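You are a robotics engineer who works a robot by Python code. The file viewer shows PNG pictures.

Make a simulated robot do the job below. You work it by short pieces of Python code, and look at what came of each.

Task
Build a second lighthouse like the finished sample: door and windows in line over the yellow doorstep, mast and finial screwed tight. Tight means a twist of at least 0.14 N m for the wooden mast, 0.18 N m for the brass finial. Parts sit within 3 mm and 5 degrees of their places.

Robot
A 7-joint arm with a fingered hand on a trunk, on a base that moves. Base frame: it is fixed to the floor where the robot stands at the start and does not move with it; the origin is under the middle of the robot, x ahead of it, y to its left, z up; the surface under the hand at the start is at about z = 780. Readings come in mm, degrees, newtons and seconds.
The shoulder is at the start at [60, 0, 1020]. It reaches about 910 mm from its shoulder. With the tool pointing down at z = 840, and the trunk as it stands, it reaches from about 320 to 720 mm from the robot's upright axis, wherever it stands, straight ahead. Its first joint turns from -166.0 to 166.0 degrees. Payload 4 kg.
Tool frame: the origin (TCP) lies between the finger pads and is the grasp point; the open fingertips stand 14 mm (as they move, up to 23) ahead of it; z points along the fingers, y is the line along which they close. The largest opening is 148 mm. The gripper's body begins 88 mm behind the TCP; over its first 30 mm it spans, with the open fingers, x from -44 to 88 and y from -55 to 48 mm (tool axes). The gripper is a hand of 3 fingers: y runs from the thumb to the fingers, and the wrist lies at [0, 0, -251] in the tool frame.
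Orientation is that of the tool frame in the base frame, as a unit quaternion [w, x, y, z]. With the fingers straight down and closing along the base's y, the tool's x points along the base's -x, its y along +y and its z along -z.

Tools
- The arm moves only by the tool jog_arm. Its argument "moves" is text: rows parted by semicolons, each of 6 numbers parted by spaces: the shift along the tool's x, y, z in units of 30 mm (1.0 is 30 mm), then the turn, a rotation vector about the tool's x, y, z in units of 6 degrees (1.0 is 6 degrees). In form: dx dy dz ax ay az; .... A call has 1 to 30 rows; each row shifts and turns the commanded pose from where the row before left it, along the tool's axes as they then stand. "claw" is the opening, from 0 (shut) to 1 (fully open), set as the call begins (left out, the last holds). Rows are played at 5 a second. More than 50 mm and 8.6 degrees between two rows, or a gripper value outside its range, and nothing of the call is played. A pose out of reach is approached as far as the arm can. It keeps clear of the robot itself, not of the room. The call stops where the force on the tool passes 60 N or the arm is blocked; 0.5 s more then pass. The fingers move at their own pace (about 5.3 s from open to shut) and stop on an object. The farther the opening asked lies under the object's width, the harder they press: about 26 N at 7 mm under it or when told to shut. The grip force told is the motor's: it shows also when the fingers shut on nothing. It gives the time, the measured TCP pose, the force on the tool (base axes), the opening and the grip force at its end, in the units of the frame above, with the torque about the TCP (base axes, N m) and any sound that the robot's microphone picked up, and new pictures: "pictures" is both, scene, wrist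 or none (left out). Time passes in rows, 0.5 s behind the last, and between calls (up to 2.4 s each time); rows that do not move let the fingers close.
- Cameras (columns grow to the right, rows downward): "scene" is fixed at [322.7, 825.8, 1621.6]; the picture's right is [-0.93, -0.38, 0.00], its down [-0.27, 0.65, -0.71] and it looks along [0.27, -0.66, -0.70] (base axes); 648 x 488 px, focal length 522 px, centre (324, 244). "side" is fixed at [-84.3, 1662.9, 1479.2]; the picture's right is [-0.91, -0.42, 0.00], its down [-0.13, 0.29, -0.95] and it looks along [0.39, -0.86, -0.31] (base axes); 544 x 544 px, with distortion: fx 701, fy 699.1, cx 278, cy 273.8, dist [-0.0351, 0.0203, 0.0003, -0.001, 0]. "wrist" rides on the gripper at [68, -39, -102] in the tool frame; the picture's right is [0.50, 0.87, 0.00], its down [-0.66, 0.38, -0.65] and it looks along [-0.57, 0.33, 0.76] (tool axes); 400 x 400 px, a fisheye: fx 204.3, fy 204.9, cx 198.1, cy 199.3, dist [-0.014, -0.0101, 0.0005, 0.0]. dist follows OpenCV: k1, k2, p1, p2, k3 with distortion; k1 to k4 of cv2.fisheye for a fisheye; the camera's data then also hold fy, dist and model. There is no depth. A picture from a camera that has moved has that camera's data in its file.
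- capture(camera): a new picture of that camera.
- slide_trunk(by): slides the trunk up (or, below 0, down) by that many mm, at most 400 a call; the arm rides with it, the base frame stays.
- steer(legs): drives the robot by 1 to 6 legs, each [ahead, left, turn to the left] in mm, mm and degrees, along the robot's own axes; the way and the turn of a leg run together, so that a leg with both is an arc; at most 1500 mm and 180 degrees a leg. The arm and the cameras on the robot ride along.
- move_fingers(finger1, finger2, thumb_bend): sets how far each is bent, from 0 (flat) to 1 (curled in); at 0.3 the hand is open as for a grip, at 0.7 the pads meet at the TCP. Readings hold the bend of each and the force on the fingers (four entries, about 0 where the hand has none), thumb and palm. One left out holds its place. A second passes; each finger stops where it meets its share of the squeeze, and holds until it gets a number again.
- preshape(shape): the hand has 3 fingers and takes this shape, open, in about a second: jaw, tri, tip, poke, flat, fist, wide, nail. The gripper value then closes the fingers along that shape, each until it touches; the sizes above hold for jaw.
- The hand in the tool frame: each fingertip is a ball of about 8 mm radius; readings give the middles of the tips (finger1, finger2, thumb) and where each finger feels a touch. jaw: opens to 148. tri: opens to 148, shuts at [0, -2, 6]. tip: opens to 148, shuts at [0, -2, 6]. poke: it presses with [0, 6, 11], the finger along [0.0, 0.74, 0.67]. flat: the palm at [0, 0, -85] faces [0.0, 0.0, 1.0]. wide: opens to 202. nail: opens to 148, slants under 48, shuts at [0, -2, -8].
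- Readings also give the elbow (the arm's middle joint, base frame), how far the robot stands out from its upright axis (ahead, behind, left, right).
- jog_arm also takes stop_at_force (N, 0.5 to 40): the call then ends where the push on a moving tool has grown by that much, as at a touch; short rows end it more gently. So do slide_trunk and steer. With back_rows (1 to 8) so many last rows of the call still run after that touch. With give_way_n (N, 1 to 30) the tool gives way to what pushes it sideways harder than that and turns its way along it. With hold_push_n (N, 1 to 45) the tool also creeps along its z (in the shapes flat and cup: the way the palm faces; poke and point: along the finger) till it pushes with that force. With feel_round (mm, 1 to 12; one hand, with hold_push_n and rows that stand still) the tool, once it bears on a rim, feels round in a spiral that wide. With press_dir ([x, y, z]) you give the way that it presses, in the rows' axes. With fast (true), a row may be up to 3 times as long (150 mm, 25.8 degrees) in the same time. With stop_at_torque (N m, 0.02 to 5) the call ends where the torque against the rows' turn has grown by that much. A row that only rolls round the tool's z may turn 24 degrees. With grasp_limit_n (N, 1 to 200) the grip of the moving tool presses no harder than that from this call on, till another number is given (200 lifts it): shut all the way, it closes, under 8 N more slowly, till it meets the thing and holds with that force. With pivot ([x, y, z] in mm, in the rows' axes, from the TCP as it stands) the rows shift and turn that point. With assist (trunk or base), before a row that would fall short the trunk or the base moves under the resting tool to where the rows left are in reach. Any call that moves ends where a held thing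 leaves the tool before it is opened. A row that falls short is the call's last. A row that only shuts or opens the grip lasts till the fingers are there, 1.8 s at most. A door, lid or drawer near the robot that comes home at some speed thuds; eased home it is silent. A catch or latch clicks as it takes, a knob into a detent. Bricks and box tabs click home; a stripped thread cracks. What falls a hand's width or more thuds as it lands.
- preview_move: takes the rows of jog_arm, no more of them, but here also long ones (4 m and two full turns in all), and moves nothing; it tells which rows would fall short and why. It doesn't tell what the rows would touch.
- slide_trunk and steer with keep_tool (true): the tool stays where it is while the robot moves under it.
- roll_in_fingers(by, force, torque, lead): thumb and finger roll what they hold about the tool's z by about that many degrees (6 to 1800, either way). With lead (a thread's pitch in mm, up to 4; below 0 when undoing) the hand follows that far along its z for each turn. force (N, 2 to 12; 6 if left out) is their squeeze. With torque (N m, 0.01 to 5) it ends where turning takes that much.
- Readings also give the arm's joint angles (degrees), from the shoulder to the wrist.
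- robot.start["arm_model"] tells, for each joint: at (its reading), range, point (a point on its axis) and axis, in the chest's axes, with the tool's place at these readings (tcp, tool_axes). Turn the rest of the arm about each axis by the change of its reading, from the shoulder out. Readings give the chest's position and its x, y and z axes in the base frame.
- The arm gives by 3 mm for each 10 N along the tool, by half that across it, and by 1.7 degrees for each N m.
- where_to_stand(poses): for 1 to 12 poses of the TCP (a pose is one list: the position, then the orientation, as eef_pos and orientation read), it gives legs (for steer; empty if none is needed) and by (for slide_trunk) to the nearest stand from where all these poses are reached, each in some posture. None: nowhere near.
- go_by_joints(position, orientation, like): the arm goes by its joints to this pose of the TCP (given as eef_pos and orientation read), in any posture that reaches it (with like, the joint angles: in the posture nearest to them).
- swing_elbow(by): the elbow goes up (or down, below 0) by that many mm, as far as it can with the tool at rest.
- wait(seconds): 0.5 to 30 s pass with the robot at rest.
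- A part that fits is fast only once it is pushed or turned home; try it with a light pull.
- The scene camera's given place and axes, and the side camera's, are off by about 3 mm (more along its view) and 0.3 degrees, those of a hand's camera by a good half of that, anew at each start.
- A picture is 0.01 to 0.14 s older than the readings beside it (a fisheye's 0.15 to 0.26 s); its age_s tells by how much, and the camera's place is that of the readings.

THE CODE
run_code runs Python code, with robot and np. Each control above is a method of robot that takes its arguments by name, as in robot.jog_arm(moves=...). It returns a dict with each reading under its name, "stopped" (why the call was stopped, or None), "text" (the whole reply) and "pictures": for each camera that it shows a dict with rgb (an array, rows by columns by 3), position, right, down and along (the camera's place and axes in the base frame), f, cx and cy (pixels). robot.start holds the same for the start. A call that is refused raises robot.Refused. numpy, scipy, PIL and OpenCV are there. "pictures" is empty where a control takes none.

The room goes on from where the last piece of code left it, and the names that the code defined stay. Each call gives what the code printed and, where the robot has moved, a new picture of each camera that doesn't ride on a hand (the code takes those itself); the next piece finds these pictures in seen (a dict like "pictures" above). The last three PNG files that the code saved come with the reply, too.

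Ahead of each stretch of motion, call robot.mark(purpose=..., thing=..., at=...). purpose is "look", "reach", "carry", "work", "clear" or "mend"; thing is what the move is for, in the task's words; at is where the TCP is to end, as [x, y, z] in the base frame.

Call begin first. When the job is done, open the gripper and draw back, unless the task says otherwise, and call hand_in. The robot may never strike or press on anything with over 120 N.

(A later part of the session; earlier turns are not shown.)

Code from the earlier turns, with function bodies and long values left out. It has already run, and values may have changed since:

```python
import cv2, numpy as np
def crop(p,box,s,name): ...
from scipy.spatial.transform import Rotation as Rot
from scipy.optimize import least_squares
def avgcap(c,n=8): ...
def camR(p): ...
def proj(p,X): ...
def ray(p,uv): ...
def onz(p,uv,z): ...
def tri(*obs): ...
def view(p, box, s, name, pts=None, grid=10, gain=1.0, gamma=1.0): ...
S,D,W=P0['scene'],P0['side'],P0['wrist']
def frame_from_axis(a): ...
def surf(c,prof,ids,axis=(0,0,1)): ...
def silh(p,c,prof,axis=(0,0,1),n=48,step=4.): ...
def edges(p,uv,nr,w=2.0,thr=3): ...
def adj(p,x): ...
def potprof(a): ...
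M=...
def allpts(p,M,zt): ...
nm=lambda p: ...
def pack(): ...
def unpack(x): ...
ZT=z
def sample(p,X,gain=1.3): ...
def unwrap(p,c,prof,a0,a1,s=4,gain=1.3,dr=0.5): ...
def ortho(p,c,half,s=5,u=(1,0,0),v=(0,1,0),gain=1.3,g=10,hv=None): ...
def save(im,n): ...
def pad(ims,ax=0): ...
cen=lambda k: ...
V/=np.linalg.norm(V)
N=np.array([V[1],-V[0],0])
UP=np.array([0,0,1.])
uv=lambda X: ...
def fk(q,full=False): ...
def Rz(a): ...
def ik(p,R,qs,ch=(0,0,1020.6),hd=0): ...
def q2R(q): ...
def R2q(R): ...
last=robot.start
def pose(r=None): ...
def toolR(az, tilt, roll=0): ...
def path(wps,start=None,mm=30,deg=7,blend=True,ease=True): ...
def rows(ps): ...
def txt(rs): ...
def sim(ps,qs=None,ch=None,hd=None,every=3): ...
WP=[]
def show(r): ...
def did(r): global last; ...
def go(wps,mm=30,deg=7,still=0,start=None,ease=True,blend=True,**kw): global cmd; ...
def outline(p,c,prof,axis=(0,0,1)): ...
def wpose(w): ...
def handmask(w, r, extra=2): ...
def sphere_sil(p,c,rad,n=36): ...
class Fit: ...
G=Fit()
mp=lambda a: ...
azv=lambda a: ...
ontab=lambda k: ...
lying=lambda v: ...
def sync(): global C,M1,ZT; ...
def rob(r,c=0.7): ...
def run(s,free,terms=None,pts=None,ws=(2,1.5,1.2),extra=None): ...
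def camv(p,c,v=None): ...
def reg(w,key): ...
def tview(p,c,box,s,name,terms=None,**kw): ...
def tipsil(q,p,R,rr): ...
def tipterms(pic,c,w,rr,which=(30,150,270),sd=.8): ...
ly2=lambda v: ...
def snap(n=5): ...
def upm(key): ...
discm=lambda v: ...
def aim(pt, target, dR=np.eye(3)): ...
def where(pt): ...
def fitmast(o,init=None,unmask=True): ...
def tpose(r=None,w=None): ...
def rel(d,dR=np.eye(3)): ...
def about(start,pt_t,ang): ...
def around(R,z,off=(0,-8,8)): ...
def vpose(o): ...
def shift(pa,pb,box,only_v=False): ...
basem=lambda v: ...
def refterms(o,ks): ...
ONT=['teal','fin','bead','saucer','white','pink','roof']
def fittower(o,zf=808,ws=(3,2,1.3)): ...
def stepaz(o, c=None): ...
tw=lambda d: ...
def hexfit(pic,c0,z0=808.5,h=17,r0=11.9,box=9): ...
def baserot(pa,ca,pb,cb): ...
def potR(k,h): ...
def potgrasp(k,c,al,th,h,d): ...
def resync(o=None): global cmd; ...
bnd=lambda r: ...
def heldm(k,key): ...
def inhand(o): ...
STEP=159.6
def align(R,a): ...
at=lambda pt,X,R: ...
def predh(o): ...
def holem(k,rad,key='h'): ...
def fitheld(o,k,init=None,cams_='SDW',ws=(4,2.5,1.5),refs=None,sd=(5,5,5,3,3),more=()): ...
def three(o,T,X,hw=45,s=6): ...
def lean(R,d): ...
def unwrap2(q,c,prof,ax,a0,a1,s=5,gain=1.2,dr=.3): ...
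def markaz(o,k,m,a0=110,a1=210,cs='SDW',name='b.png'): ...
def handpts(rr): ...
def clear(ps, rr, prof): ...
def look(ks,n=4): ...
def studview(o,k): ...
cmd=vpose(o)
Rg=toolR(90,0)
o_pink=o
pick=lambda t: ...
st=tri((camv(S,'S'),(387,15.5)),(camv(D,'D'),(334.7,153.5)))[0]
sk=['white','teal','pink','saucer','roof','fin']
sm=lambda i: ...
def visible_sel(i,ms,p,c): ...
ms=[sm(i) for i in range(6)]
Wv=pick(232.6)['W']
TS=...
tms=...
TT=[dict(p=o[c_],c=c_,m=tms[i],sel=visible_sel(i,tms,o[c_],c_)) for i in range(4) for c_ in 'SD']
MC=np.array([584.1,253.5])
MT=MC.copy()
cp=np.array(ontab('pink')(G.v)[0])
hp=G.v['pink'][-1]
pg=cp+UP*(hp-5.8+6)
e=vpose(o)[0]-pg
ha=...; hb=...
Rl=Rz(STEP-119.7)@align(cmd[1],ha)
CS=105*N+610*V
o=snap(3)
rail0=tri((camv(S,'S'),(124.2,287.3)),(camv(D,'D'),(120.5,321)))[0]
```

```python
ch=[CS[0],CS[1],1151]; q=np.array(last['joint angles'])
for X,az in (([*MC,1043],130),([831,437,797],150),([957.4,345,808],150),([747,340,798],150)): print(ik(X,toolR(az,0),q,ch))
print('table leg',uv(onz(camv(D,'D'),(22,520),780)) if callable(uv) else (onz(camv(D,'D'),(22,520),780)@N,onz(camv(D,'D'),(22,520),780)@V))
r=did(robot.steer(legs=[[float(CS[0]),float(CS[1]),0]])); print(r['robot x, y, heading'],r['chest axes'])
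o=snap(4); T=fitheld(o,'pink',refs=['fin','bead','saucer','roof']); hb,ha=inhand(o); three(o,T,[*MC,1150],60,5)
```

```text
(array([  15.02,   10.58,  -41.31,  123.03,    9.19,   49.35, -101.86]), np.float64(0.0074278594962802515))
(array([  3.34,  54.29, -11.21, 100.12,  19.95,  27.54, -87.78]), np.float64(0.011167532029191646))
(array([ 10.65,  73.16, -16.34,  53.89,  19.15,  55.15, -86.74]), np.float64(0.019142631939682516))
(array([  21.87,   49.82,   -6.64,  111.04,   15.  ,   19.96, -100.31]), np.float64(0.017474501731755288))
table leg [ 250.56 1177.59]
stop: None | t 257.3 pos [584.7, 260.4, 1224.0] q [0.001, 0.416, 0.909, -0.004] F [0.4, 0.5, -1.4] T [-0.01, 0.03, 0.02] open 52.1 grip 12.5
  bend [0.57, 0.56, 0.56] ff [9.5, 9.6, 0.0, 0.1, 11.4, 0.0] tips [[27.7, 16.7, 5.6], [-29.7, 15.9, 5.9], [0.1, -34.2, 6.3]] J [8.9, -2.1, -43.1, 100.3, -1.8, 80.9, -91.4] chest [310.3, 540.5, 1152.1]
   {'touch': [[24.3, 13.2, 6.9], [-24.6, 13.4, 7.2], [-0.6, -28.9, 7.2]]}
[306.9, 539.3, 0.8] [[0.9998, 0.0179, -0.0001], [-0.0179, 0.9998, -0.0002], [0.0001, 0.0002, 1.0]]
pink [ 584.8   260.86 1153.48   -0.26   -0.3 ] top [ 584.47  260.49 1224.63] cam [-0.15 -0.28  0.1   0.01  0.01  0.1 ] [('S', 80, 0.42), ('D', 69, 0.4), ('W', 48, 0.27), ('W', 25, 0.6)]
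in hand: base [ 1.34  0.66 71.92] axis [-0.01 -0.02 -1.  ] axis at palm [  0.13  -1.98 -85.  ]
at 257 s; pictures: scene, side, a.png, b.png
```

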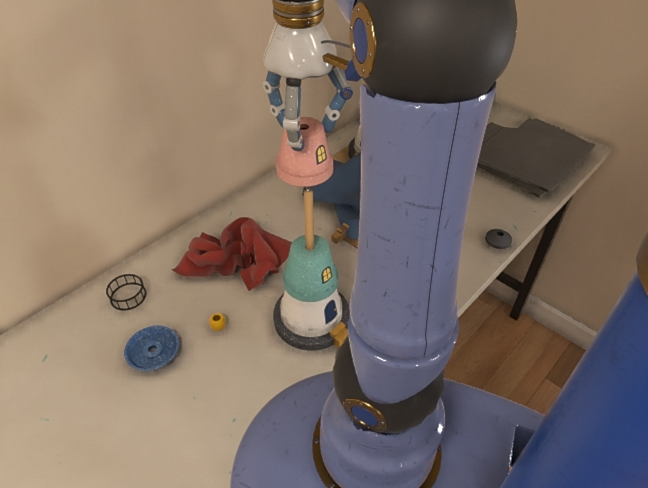

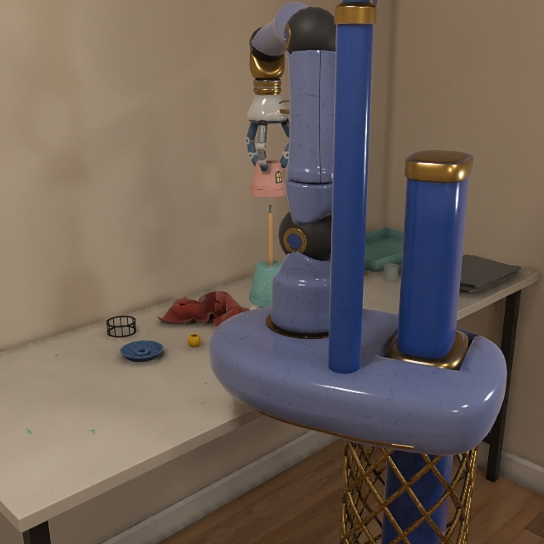

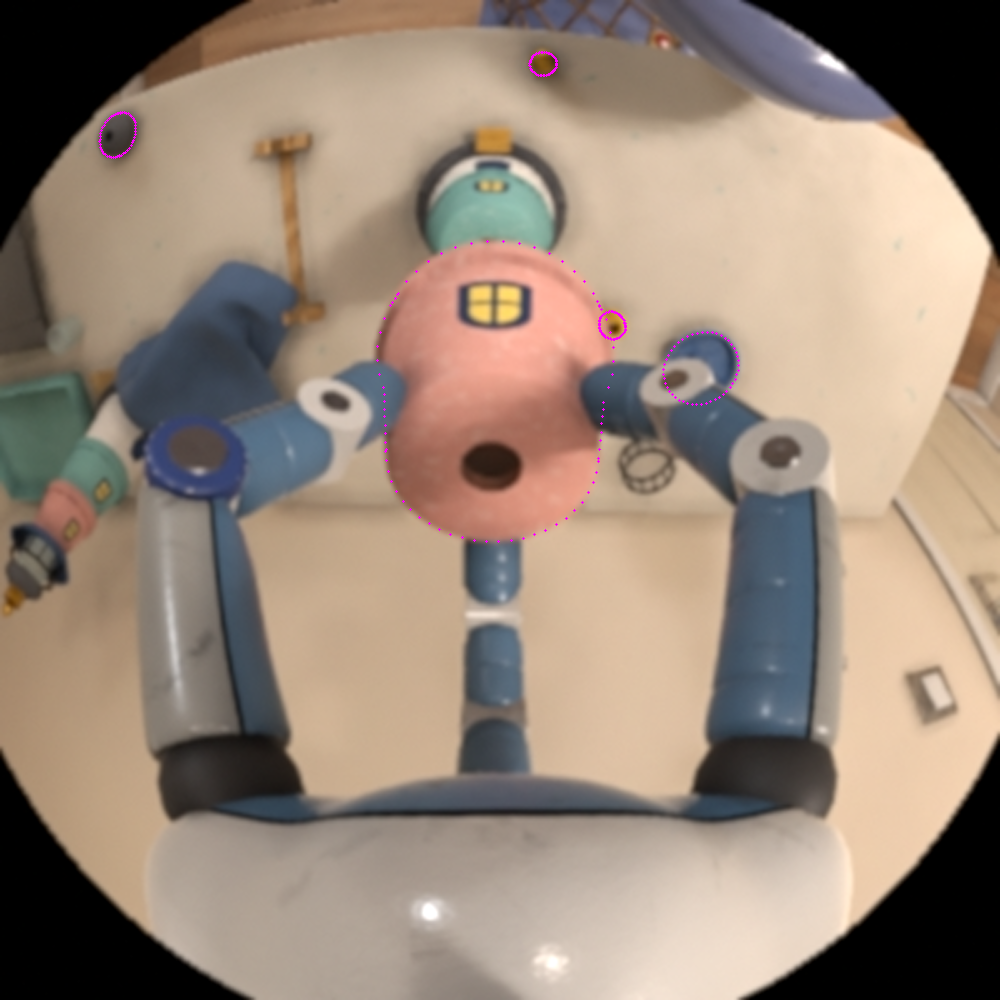

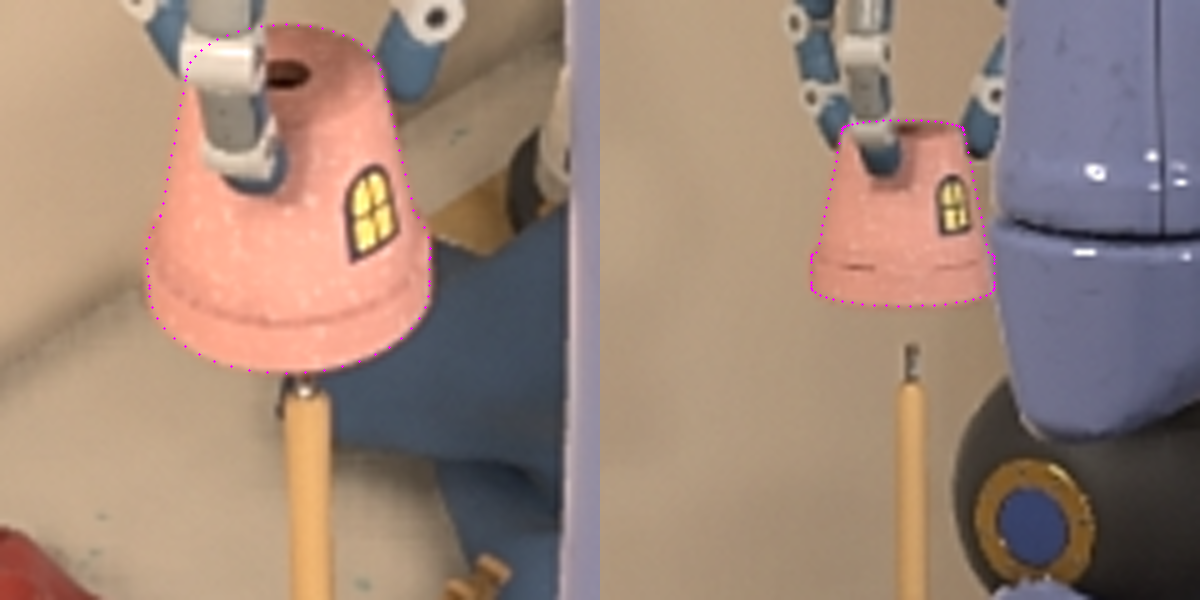

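```python
az=markaz(o,'pink',heldm('pink','h')(G.v),name='c.png'); print(az)
cmd=vpose(o); ht=hb+ha*(G.v['pink'][-1]-2); Rl=Rz(STEP+.2-np.mean([a[0] for a in az]))@align(cmd[1],ha)
r=go([at(ht,[*MT,1150],Rl),at(ht,[*MT,1136],Rl)],mm=20)
print(where(ht)); resync()
r=go([at(ht,[*MT,1130],Rl),at(ht,[*MT,1114],Rl)],mm=6,stop_at_force=3)
o=snap(4); T=fitheld(o,'pink',refs=['fin','bead','saucer','roof'],more=[dict(p=o[c],c=c,m=holem('pink',7.8),sd=.5,nomask=1) for c in 'W']); studview(o,'pink')
```

```text
[(160.6, 21.2), (159.1, 20.6), (160.3, 21.4)]
stop: None | t 259.0 pos [584.6, 252.0, 1136.9] q [0.0, 0.417, 0.909, -0.009] F [0.2, 0.1, -1.5] T [0.0, -0.02, 0.03] open 52.1 grip 11.8
  bend [0.57, 0.56, 0.56] ff [9.5, 9.6, 0.1, 0.1, 11.4, 0.0] tips [[27.7, 16.7, 5.6], [-29.7, 15.9, 5.9], [0.1, -34.2, 6.3]] J [10.8, 2.6, -44.1, 112.1, 1.0, 65.6, -94.9] chest [309.7, 539.7, 1150.3]
   {'touch': [[24.4, 13.0, 7.0], [-25.0, 12.8, 6.7], [-0.6, -28.8, 7.4]], "joints allow a turn about the tool's z of": [330.0, -70.0]}
  err [-0.4 -1.3 -1.9] [ 0.03 -0.02 -0.03]
[ 583.69  252.35 1134.67]
stop: None | t 260.3 pos [585.1, 254.0, 1116.4] q [0.0, 0.417, 0.909, -0.009] F [0.1, 0.7, -0.8] T [0.0, 0.03, 0.0] open 52.1 grip 12.5
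  bend [0.57, 0.56, 0.56] ff [9.6, 9.7, 0.0, 0.1, 11.4, 0.0] tips [[27.7, 16.7, 5.6], [-29.7, 15.9, 5.9], [0.1, -34.2, 6.3]] J [11.1, 3.9, -44.0, 114.8, 2.0, 61.9, -95.7] chest [309.8, 539.8, 1150.3]
   {'touch': [[23.6, 13.5, 8.0], [-24.7, 13.5, 7.0], [0.2, -28.9, 7.3]], "joints allow a turn about the tool's z of": [330.0, -70.0]}
  err [ 0.1  0.7 -0.4] [ 0.03 -0.02 -0.03]
pink [ 583.98  253.79 1045.7     0.9     0.  ] top [ 585.09  253.79 1116.84] cam [-0.01  0.14 -0.01  0.15 -0.03 -0.02] [('S', 78, 0.31), ('D', 63, 0.5), ('W', 49, 0.24), ('W', 46, 0.25)]
at 260 s; pictures: scene, side, c.png, a.png
```

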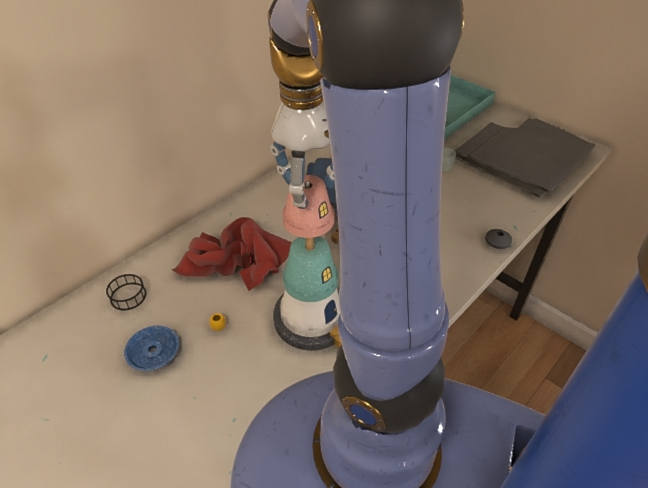

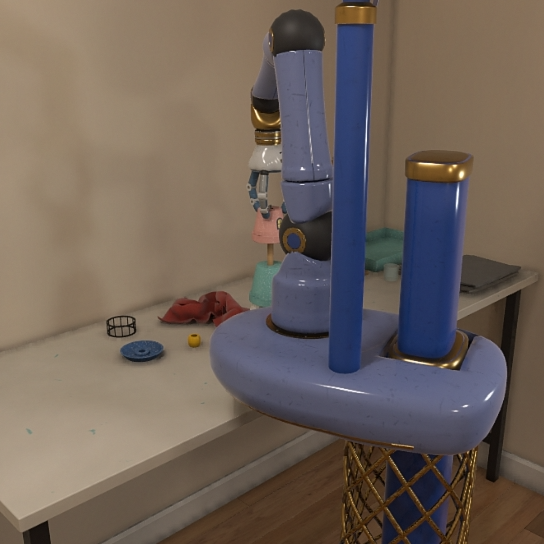

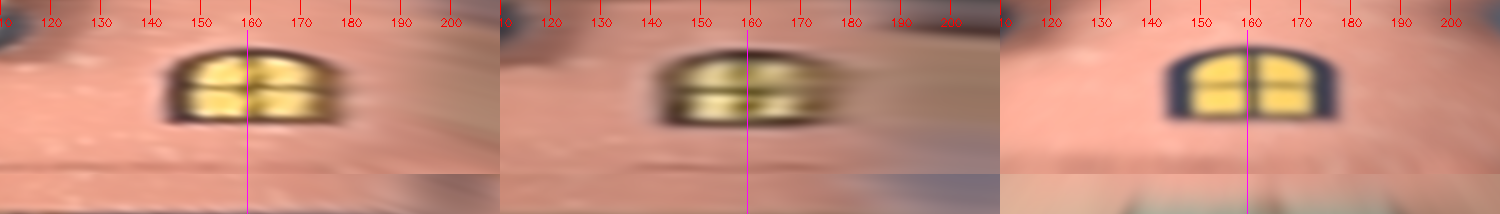

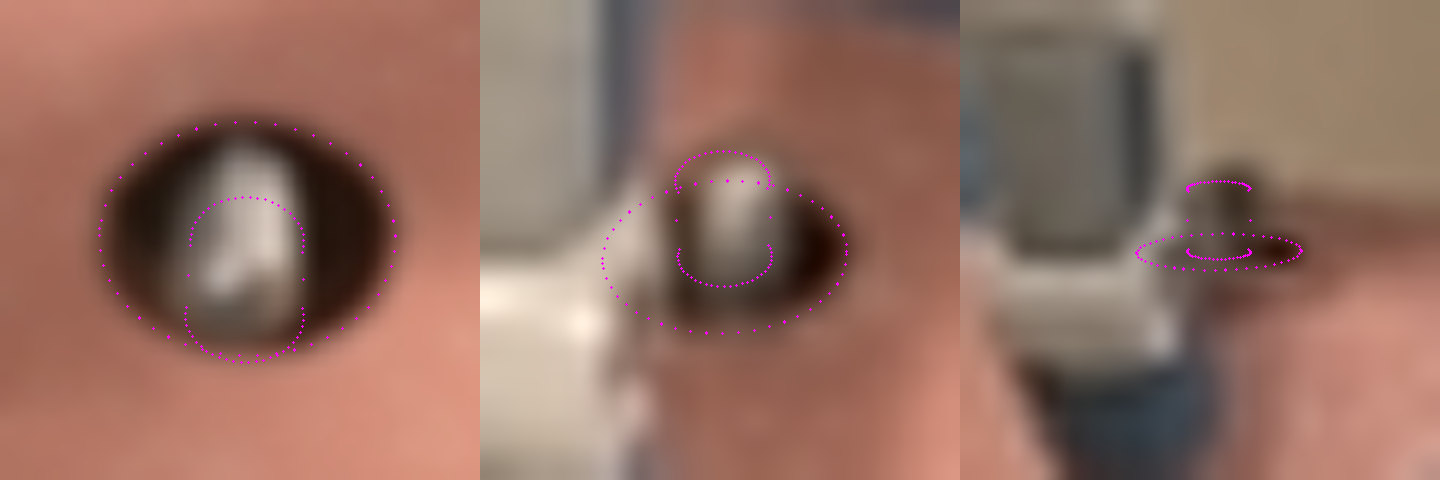

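```python
ps=path([rel([-.7,-.3,-4]),rel([-.7,-.3,-60])],start=cmd,mm=6,ease=False); ps+=path([rel([-.7,-.3,-80])],start=ps[-1],mm=2.5,ease=False)[1:]
r=did(robot.jog_arm(moves=txt(rows(ps)),stop_at_force=3.5)); resync()
o=snap(4); T=fitheld(o,'pink',cams_='SW',refs=['fin','bead','saucer','roof']); three(o,T,[*MC,1020],60,5); print(markaz(o,'pink',heldm('pink','h')(G.v),cs='W',name='c.png'))
```

```text
stop: stopped in row 18: the force on the tool changed by as much as was asked; the commanded pose now lies on the row's line, as far along as the tool got | t 264.8 pos [584.2, 254.0, 1042.5] q [0.0, 0.417, 0.909, -0.009] F [-0.5, 0.4, -0.4] T [0.09, -0.01, -0.01] open 51.8 grip 12.0
  bend [0.57, 0.56, 0.56] ff [10.2, 9.5, 0.0, 0.0, 11.9, 0.0] tips [[27.7, 16.7, 5.6], [-29.7, 15.9, 5.9], [0.1, -34.2, 6.3]] J [14.8, 11.7, -42.4, 121.9, 9.3, 49.2, -102.4] chest [309.7, 539.8, 1150.3]
   {'touch': [[23.6, 13.1, 7.4], [-24.3, 12.7, 6.4], [0.0, -28.6, 7.5]], "joints allow a turn about the tool's z of": [330.0, -70.0], 'stopped in row 18': "the force on the tool changed by as much as was asked; the commanded pose now lies on the row's line, as far along as the tool got"}
pink [584.99 252.81 971.1    0.17   0.23] top [ 585.2   253.1  1042.24] cam [ 0.08 -0.05  0.22 -0.01  0.    0.07] [('S', 43, 0.52), ('W', 48, 0.22), ('W', 34, 0.32), ('W', 3, 1.2)]
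Traceback (most recent call last):
  File "code74", line 4, in <module>
    o=snap(4); T=fitheld(o,'pink',cams_='SW',refs=['fin','bead','saucer','roof']); three(o,T,[*MC,1020],60,5); print(markaz(o,'pink',heldm('pink','h')(G.v),cs='W',name='c.png'))
                                                                                   ~~~~~^^^^^^^^^^^^^^^^^^^^^
  File "code54", line 23, in three
    u=proj(o[c],X)[0].round().astype(int); ims.append(tview(o[c],c,(u[0]-hw,max(0,u[1]-hw),u[0]+hw,u[1]+hw),s,None,T,gain=1.3))
                                                      ~~~~~^^^^^^^^^^^^^^^^^^^^^^^^^^^^^^^^^^^^^^^^^^^^^^^^^^^^^^^^^^^^^^^^^^^
  File "code15", line 54, in tview
    q=camv(p,c); return view(q,box,s,name,[outline(q,*T['m'](G.v)) for T in (terms or G.terms) if T['p'] is p],grid=kw.get('grid',0),gain=kw.get('gain',1.2))
                        ~~~~^^^^^^^^^^^^^^^^^^^^^^^^^^^^^^^^^^^^^^^^^^^^^^^^^^^^^^^^^^^^^^^^^^^^^^^^^^^^^^^^^^^^^^^^^^^^^^^^^^^^^^^^^^^^^^^^^^^^^^^^^^^^^^^^^
  File "code2", line 60, in view
    for u,v in proj(p,np.vstack(pts)):
                      ~~~~~~~~~^^^^^
ValueError: need at least one array to concatenate
at 265 s; pictures: scene, side, a.png
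```

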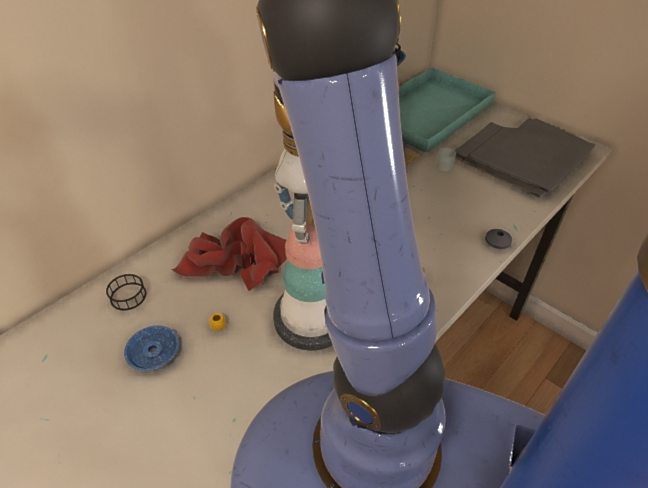

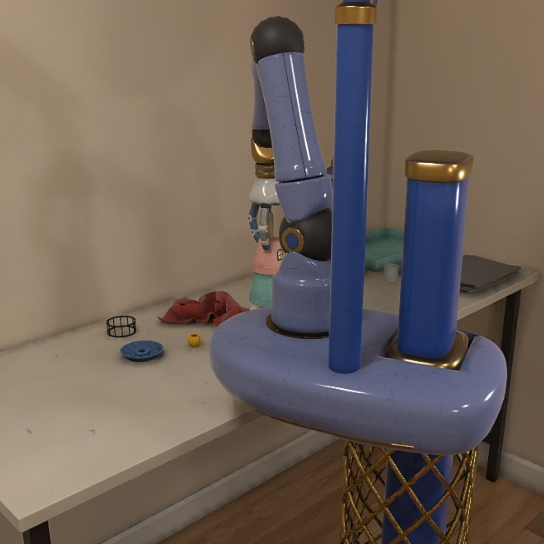

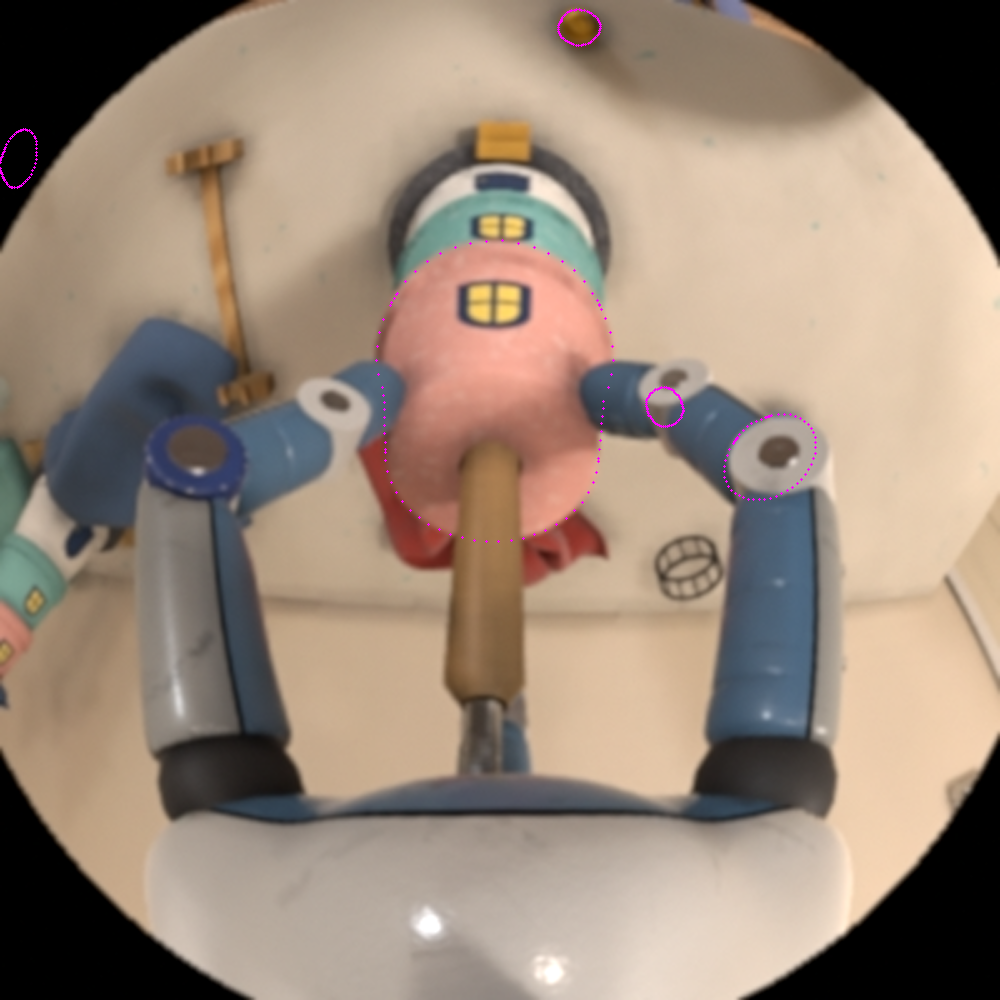

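```python
def tview(p,c,box,s,name,terms=None,**kw):
    q=camv(p,c); pts=[outline(q,*T['m'](G.v)) for T in (terms or G.terms) if T['p'] is p]
    return view(q,box,s,name,pts or None,grid=kw.get('grid',0),gain=kw.get('gain',1.2))
resync(o); cs=np.array(ontab('saucer')(G.v)[0]); Rg=toolR(165,0); pg=cs+UP*(13+6)
wps=[(cmd[0]+azv(-20)*8+UP*35,cmd[1]),(cmd[0]+azv(-15)*105+UP*45,toolR(135,0)),(pg+UP*110+[-20,-25,0],Rg),(pg+UP*40,Rg)]
prof3=[(780,88),(812,88),(813,59),(894,44),(895,50),(970,35),(971,41),(1042,27),(1043,7),(1124,7)]
ps=path(wps,start=cmd); print(clear(ps,45,prof3),clear(ps,70,prof3)); t=robot.preview_move(moves=txt(rows(ps+[(pg,Rg)])))['text']; print(len(ps),t)
if t.startswith('every') and min(clear(ps,70,prof3)[2:])>8:
    robot.mark(purpose='clear',thing='pink pot with a window',at=[float(x) for x in wps[1][0]])
    r=did(robot.jog_arm(moves=txt([tw(0)]),claw=0.5))
    robot.mark(purpose='reach',thing='blue gallery saucer',at=[float(x) for x in pg])
    r=go(wps,claw=0.8)
    o=look(['saucer','bead'])
```

```text
[6, 9, 22, 29, 46, 67, 68, 67, 71, 82, 97, 113, 120, 131, 143, 153, 162, 170, 171] [17, 25, 32, 38, 51, 67, 68, 67, 71, 82, 97, 113, 120, 131, 143, 153, 156, 158, 160]
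19 every row is in reach
fingertips at the last pose, as now bent (base frame): [[809.0, 461.0, 795.0], [864.0, 446.0, 795.0], [823.0, 405.0, 794.0]]
stop: None | t 266.1 pos [584.2, 254.0, 1042.3] q [0.001, 0.417, 0.909, -0.009] F [0.7, 0.4, 0.7] T [-0.01, 0.02, 0.0] open 73.3 grip 0.1
  bend [0.5, 0.5, 0.5] ff [0.0, 0.0, 0.0, 0.0, 0.0, 0.0] tips [[38.9, 22.4, 6.2], [-39.5, 22.3, 5.6], [1.0, -45.4, 6.6]] J [14.8, 11.7, -42.4, 122.0, 9.3, 49.1, -102.4] chest [309.7, 539.9, 1150.3]
   {'mean force': [0.04, -0.12, 0.07], "joints allow a turn about the tool's z of": [330.0, -70.0]}
stop: None | t 270.1 pos [831.2, 437.7, 839.5] q [0.0, 0.135, 0.991, 0.005] F [-0.1, -0.1, -0.7] T [-0.02, -0.01, -0.02] open 117.0 grip 0.0
  bend [0.38, 0.38, 0.39] ff [0.0, 0.0, 0.0, 0.0, 0.0, 0.0] tips [[57.9, 33.7, 5.9], [-58.5, 33.0, 6.8], [-0.2, -67.0, 6.3]] J [1.3, 49.5, -16.5, 100.9, 24.3, 33.2, -106.4] chest [309.8, 539.9, 1150.7]
   {"joints allow a turn about the tool's z of": [310.0, -130.0]}
  err [0.5 0.7 0.4] [ 0.57 -0.07 -0.51]
[-0.49  0.95  0.09  0.12  0.12 -0.05] pose-cmd [1.11 0.14 2.36] [ 0.24 -0.25 -0.4 ] [('W', 48, 0.29), ('W', 32, 0.72)]
at 270 s; pictures: scene, side, a.png
```

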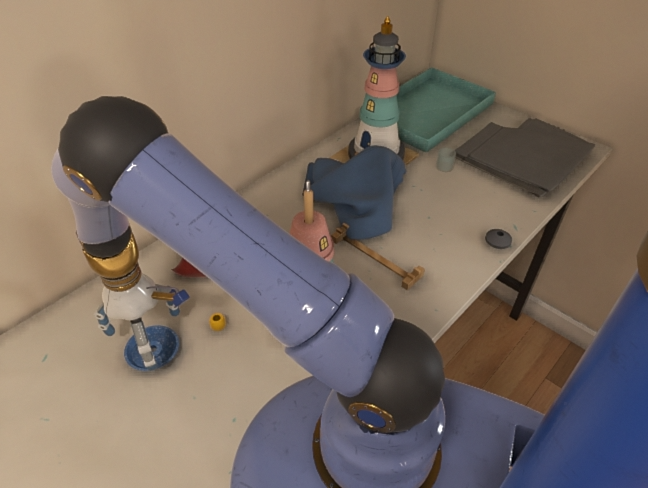

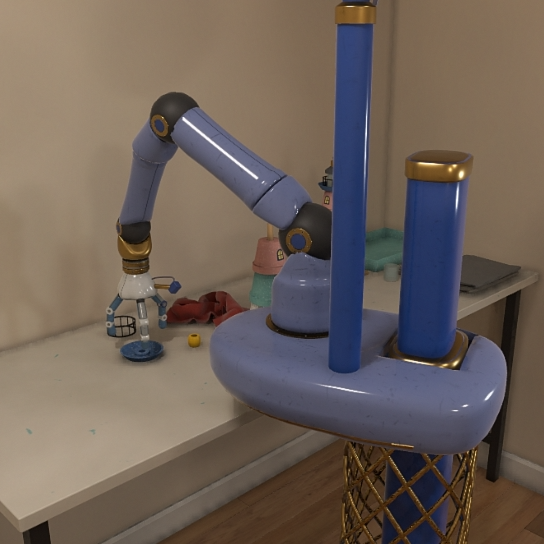

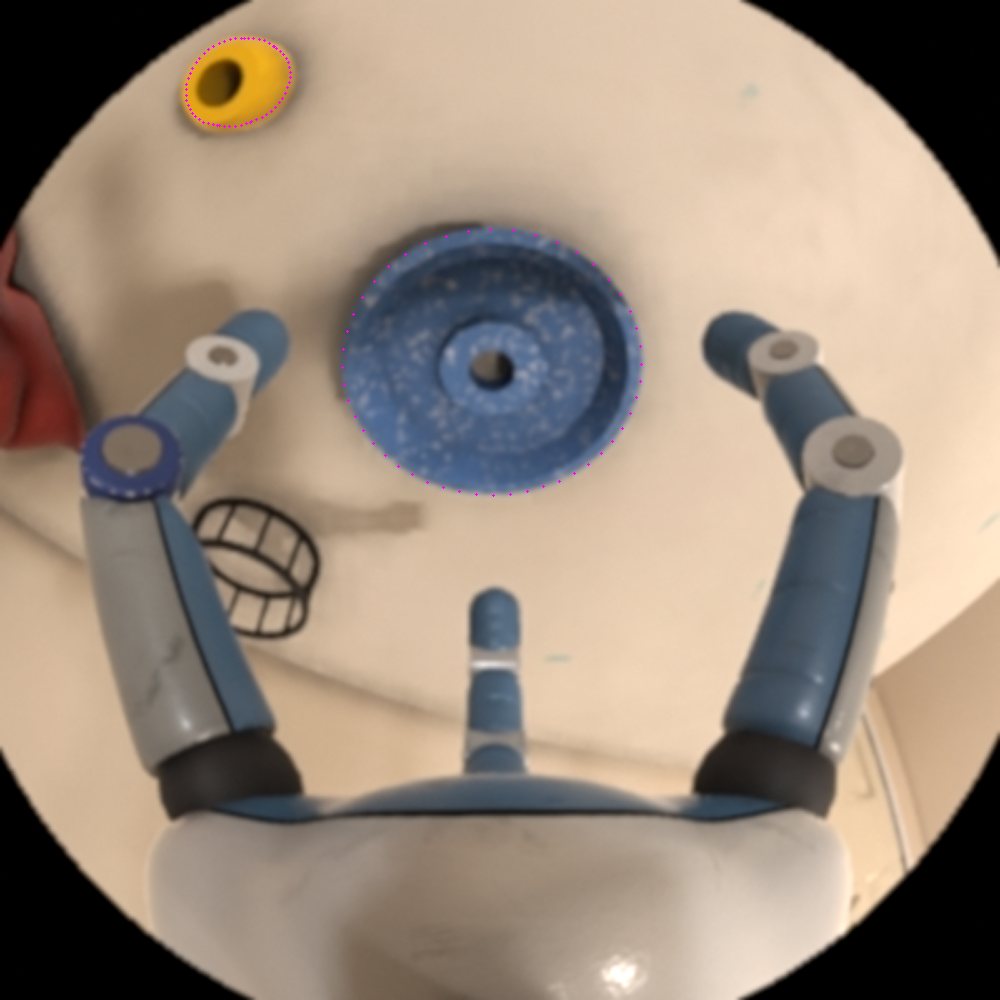

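```python
o_sau=o; resync(o); pg=cs+UP*(12.6+6)
r=go([(pg,Rg)],mm=16)
o=look(['saucer','bead'],3); resync(o); e=cmd[0]-pg; print(e)
if abs(e[2])<1.5 and np.linalg.norm(e[:2])<3:
    r=did(robot.jog_arm(moves=txt([tw(0)]*2),claw=0.0,grasp_limit_n=9))
    o=snap(4); T=fitheld(o,'saucer',np.r_[cs,0,0],refs=['bead']); hb,ha=inhand(o); three(o,T,cs+[0,0,30],40,6)
```

```text
stop: None | t 271.3 pos [830.1, 438.7, 796.9] q [0.002, 0.13, 0.992, 0.0] F [0.3, 0.3, 0.3] T [0.02, 0.03, 0.0] open 117.0 grip 0.0
  bend [0.38, 0.38, 0.39] ff [0.1, 0.1, 0.0, 0.0, 0.0, 0.1] tips [[57.9, 33.7, 5.9], [-58.5, 33.0, 6.8], [-0.2, -67.0, 6.3]] J [2.8, 55.0, -14.2, 99.3, 24.9, 28.7, -107.1] chest [309.8, 539.9, 1150.7]
   {"joints allow a turn about the tool's z of": [310.0, -130.0]}
  err [-0.6  1.7 -1.8] [-0.03 -0.23  0.07]
[-0.29  0.39  0.22  0.07  0.05 -0.  ] pose-cmd [0.24 0.69 1.29] [-0.17 -0.28  0.02] [('W', 24, 0.56), ('W', 20, 0.71)]
[0.06 0.87 0.57]
stop: None | t 273.4 pos [829.9, 438.8, 796.9] q [0.002, 0.13, 0.992, 0.0] F [-0.3, -1.5, 0.5] T [0.04, -0.03, -0.01] open 80.2 grip 8.4
  bend [0.49, 0.49, 0.47] ff [6.2, 6.9, 0.0, 0.0, 8.8, 0.1] tips [[40.6, 23.2, 5.8], [-39.6, 23.7, 5.6], [-0.2, -49.7, 5.0]] J [2.8, 54.9, -14.2, 99.4, 24.9, 28.6, -107.2] chest [309.8, 539.9, 1150.7]
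   {'mean force': [0.13, -0.03, -0.01], 'touch': [[35.0, 22.0, 3.3], [-36.3, 21.2, 3.3], [0.4, -45.6, 1.0]], "joints allow a turn about the tool's z of": [310.0, -130.0]}
saucer [833.83 435.88 781.09   3.2   -3.16] top [834.63 435.09 795.38] cam [-0.29  0.35  0.32  0.04  0.01  0.03] [('S', 32, 0.68), ('D', 30, 0.67), ('W', 12, 0.87), ('W', 22, 0.6)]
in hand: base [-3.46 -1.07 18.69] axis [-0.07 -0.04 -1.  ] axis at palm [-11.04  -5.25 -85.  ]
at 273 s; pictures: scene, side, a.png, b.png
```

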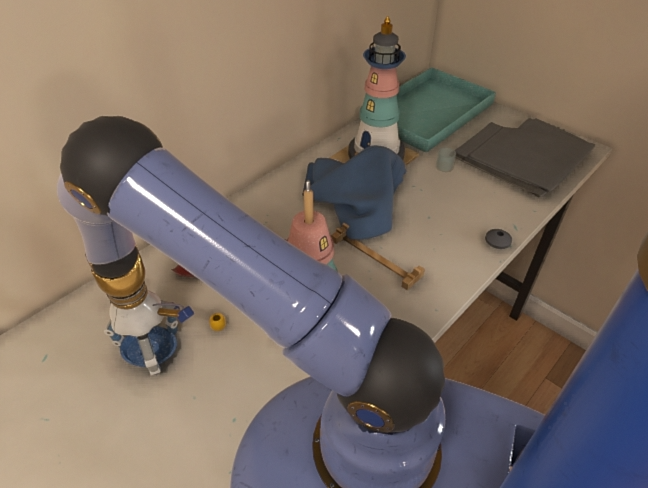

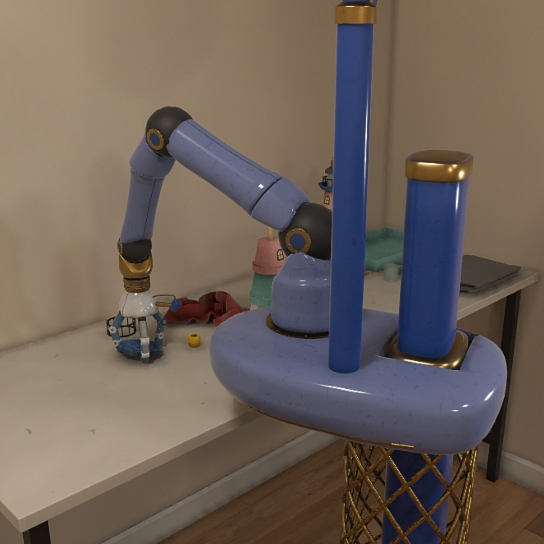

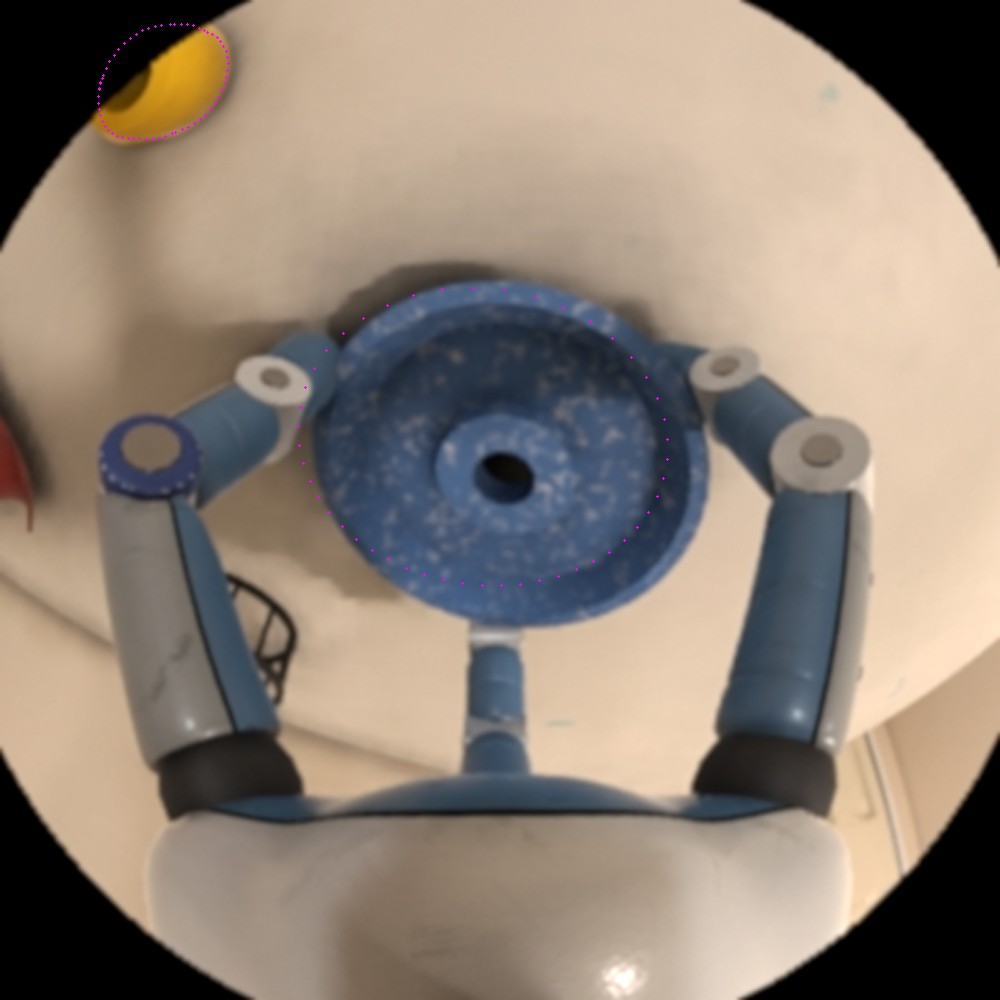

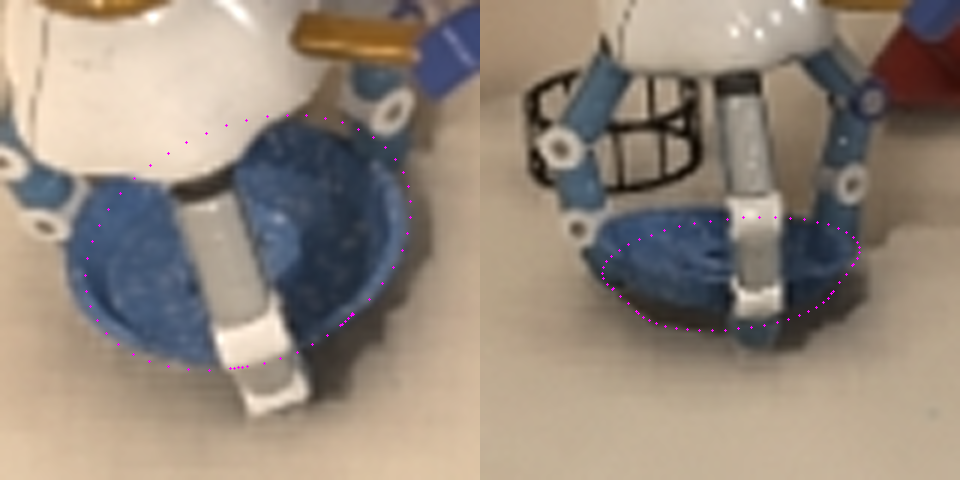

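```python
def circ(key,rad,h):
    def m(v):
        a=np.r_[np.radians(v[key][3:5]),1]; return v[key][:3]+a/np.linalg.norm(a)*h,[(rad,0),(rad,.01)],a
    return m
# inner features, measured while it lay on the table
G.par('sd_',[7.8,9,17.5],[1,2,2]); fm=lambda i:(lambda v:([*v['saucer'][:2],v['zt'][0]+v['sd_'][1]],[(v['sd_'][i],0),(v['sd_'][i],.01)],(0,0,1)))
G.run(['sd_'],[dict(p=x['W'],c='W',m=fm(i),nomask=1,thr=1) for x in (o_sau,WP[-2]) for i in (0,2)]+[dict(p=S,c='S',m=fm(0))],[],ws=(3,2,1.3)); print(G.v['sd_'])
hr,hz,br=G.v['sd_']
def fitpts(o,k,c,pts,init,rad,h,sd=(5,5,8,6,6),more=()):
    q=camv(o[c],c); ph=np.linspace(0,6.2832,720)
    def f(x):
        out=[]
        for P_,rd,hh in [(pts,rad,h)]+list(more):
            cc,pr,a=circ('x',rd,hh)({'x':x}); U=proj(q,surf(cc,pr,np.stack([0*ph,ph],1),a)); out+=[np.linalg.norm(U-u,axis=1).min() for u in P_]
        return np.r_[out,(x-init)/np.array(sd)*.5]
    return least_squares(f,init,diff_step=None,jac=lambda x:np.stack([(f(x+d)-f(x-d))/.2 for d in np.eye(5)*.1],1)).x
px=lambda L,s=2.5:np.array(L)/s-.5
x=fitpts(o,'saucer','W',px([(490,281),(313,440),(530,627),(709,470),(385,310),(600,305),(380,570),(660,570)]),np.r_[cs+[0,0,8],0,0],49.5,14.3,more=[(px([(474,475),(535,480),(503,452),(506,503)]),hr,hz)]); print(x)
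sau_more=lambda o:[dict(p=o['W'],c='W',m=circ('h',hr,hz),nomask=1),dict(p=o['W'],c='W',m=heldm('saucer','h'),nomask=1)]
T=fitheld(o,'saucer',x,refs=['bead'],more=sau_more(o),ws=(2.5,1.5)); hb,ha=inhand(o); three(o,T,cs+[0,0,30],40,6)
```

```text
[ 7.61  8.29 17.38]
[830.87 442.53 792.82  -2.92 -10.01]
saucer [830.61 443.96 792.85  -2.89 -11.07] top [829.9  441.25 806.9 ] cam [ 0.81  0.09  0.78 -0.   -0.05 -0.  ] [('S', 44, 0.52), ('D', 42, 0.68), ('W', 30, 0.29), ('W', 46, 0.8)]
in hand: base [1.08 4.79 6.34] axis [-0.   -0.2  -0.98] axis at palm [  0.65 -13.53 -85.  ]
at 273 s; pictures: a.png, b.png
```

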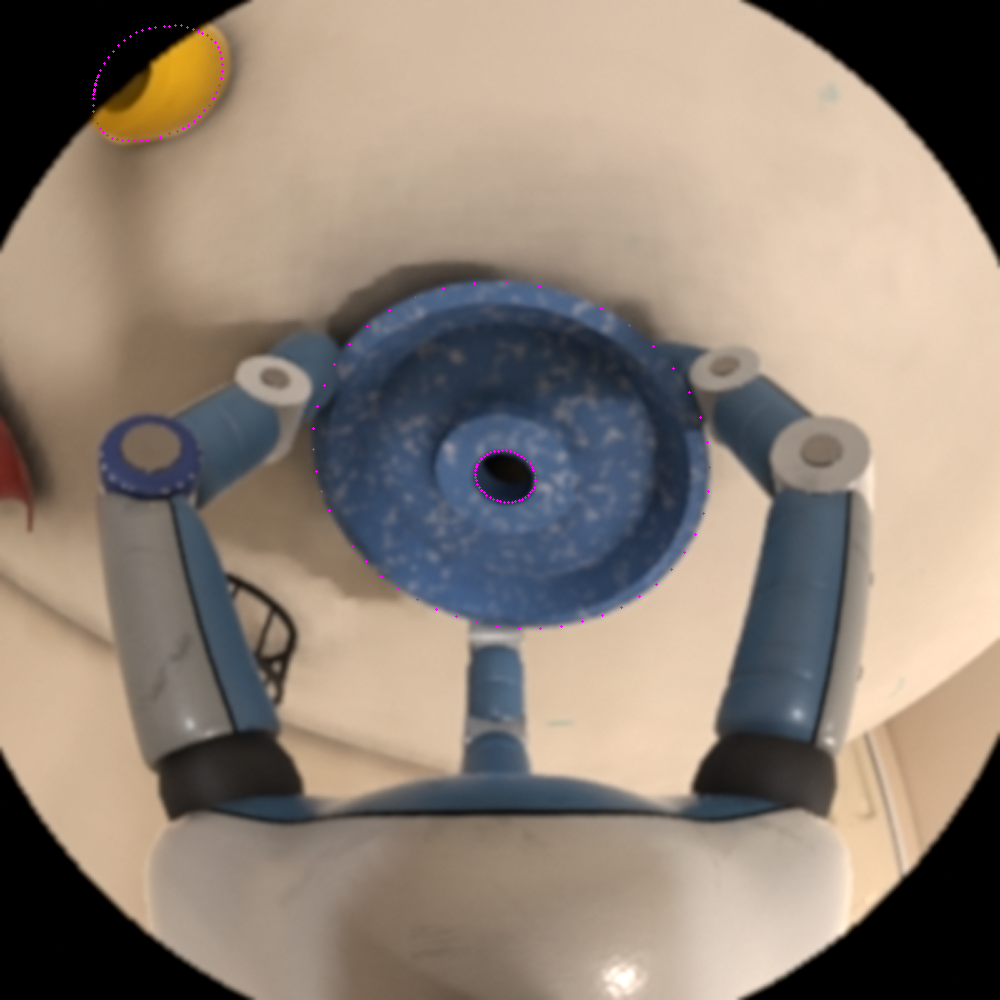

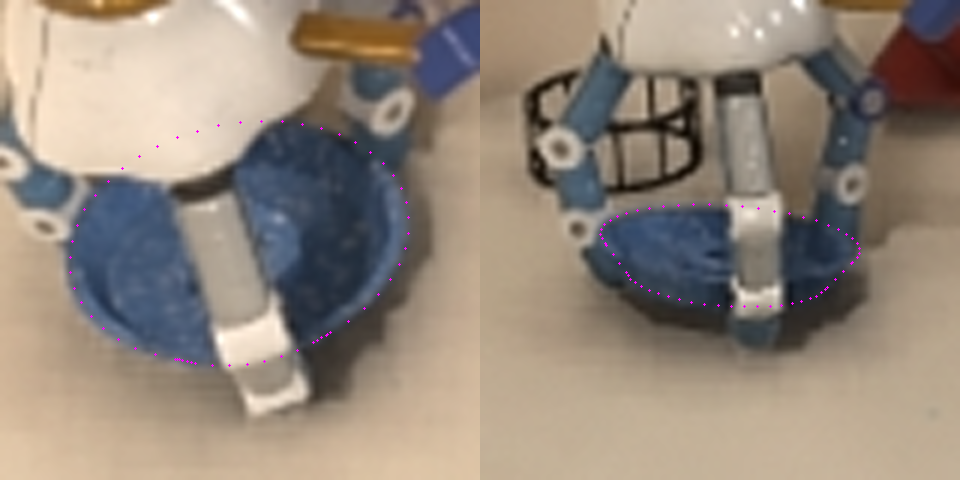

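```python
ONT.remove('saucer'); resync(o)
robot.mark(purpose='carry',thing='blue gallery saucer',at=[584.,249.,1049.])
r=did(robot.move_fingers(finger1=0.505,finger2=0.505,thumb_bend=0.492))
Rl=align(cmd[1],ha); Rh=Rot.from_matrix([Rl,cmd[1]]).mean().as_matrix()
r=go([(cmd[0]+UP*45,Rh)],mm=15)
o=snap(3); T=fitheld(o,'saucer',refs=['bead'],more=sau_more(o),ws=(4,2.5,1.5)); hb,ha=inhand(o); three(o,T,cs+[0,0,70],40,6)
```

```text
stop: None | t 274.4 pos [830.0, 438.8, 796.9] q [0.002, 0.13, 0.992, 0.0] F [0.8, -1.3, -0.1] T [-0.01, -0.04, -0.01] open 67.2 grip 3.0
  bend [0.49, 0.49, 0.49] ff [1.7, 1.7, 0.0, 0.0, 2.5, 0.0] tips [[40.6, 23.2, 5.8], [-39.6, 23.7, 5.6], [0.3, -47.1, 6.8]] J [2.8, 54.9, -14.2, 99.4, 24.9, 28.6, -107.1] chest [309.8, 539.9, 1150.7]
   {'mean force': [0.0, -0.17, -0.03], 'touch': [[37.0, 22.2, -0.3], [-37.2, 21.9, 0.6], [0.1, -42.3, 1.7]]}
stop: None | t 275.6 pos [831.9, 437.2, 845.2] q [-0.006, 0.128, 0.99, -0.049] F [-0.3, 0.9, -1.0] T [0.0, 0.0, 0.0] open 67.2 grip 3.4
  bend [0.49, 0.49, 0.49] ff [1.7, 1.7, 0.1, 0.0, 2.4, 0.0] tips [[40.6, 23.2, 5.8], [-39.6, 23.7, 5.6], [0.3, -47.1, 6.8]] J [-5.7, 50.3, -21.6, 100.5, 19.7, 33.7, -99.6] chest [309.8, 540.0, 1150.7]
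   {'touch': [[37.8, 20.5, -0.2], [-36.4, 22.5, 0.5], [0.0, -41.3, 2.3]], "joints allow a turn about the tool's z of": [300.0, -130.0]}
  err [ 1.5 -1.6  1.4] [0.07 0.19 0.18]
saucer [835.02 446.21 837.15  -3.24  -7.7 ] top [834.22 444.3  851.34] cam [-0.27 -0.35 -0.3  -0.05  0.01 -0.02] [('S', 42, 0.36), ('D', 46, 0.66), ('W', 26, 0.4), ('W', 16, 0.91)]
in hand: base [-1.    9.22  7.79] axis [ 0.02 -0.24 -0.97] axis at palm [  1.06 -14.09 -85.  ]
at 276 s; pictures: scene, side, a.png, b.png
```

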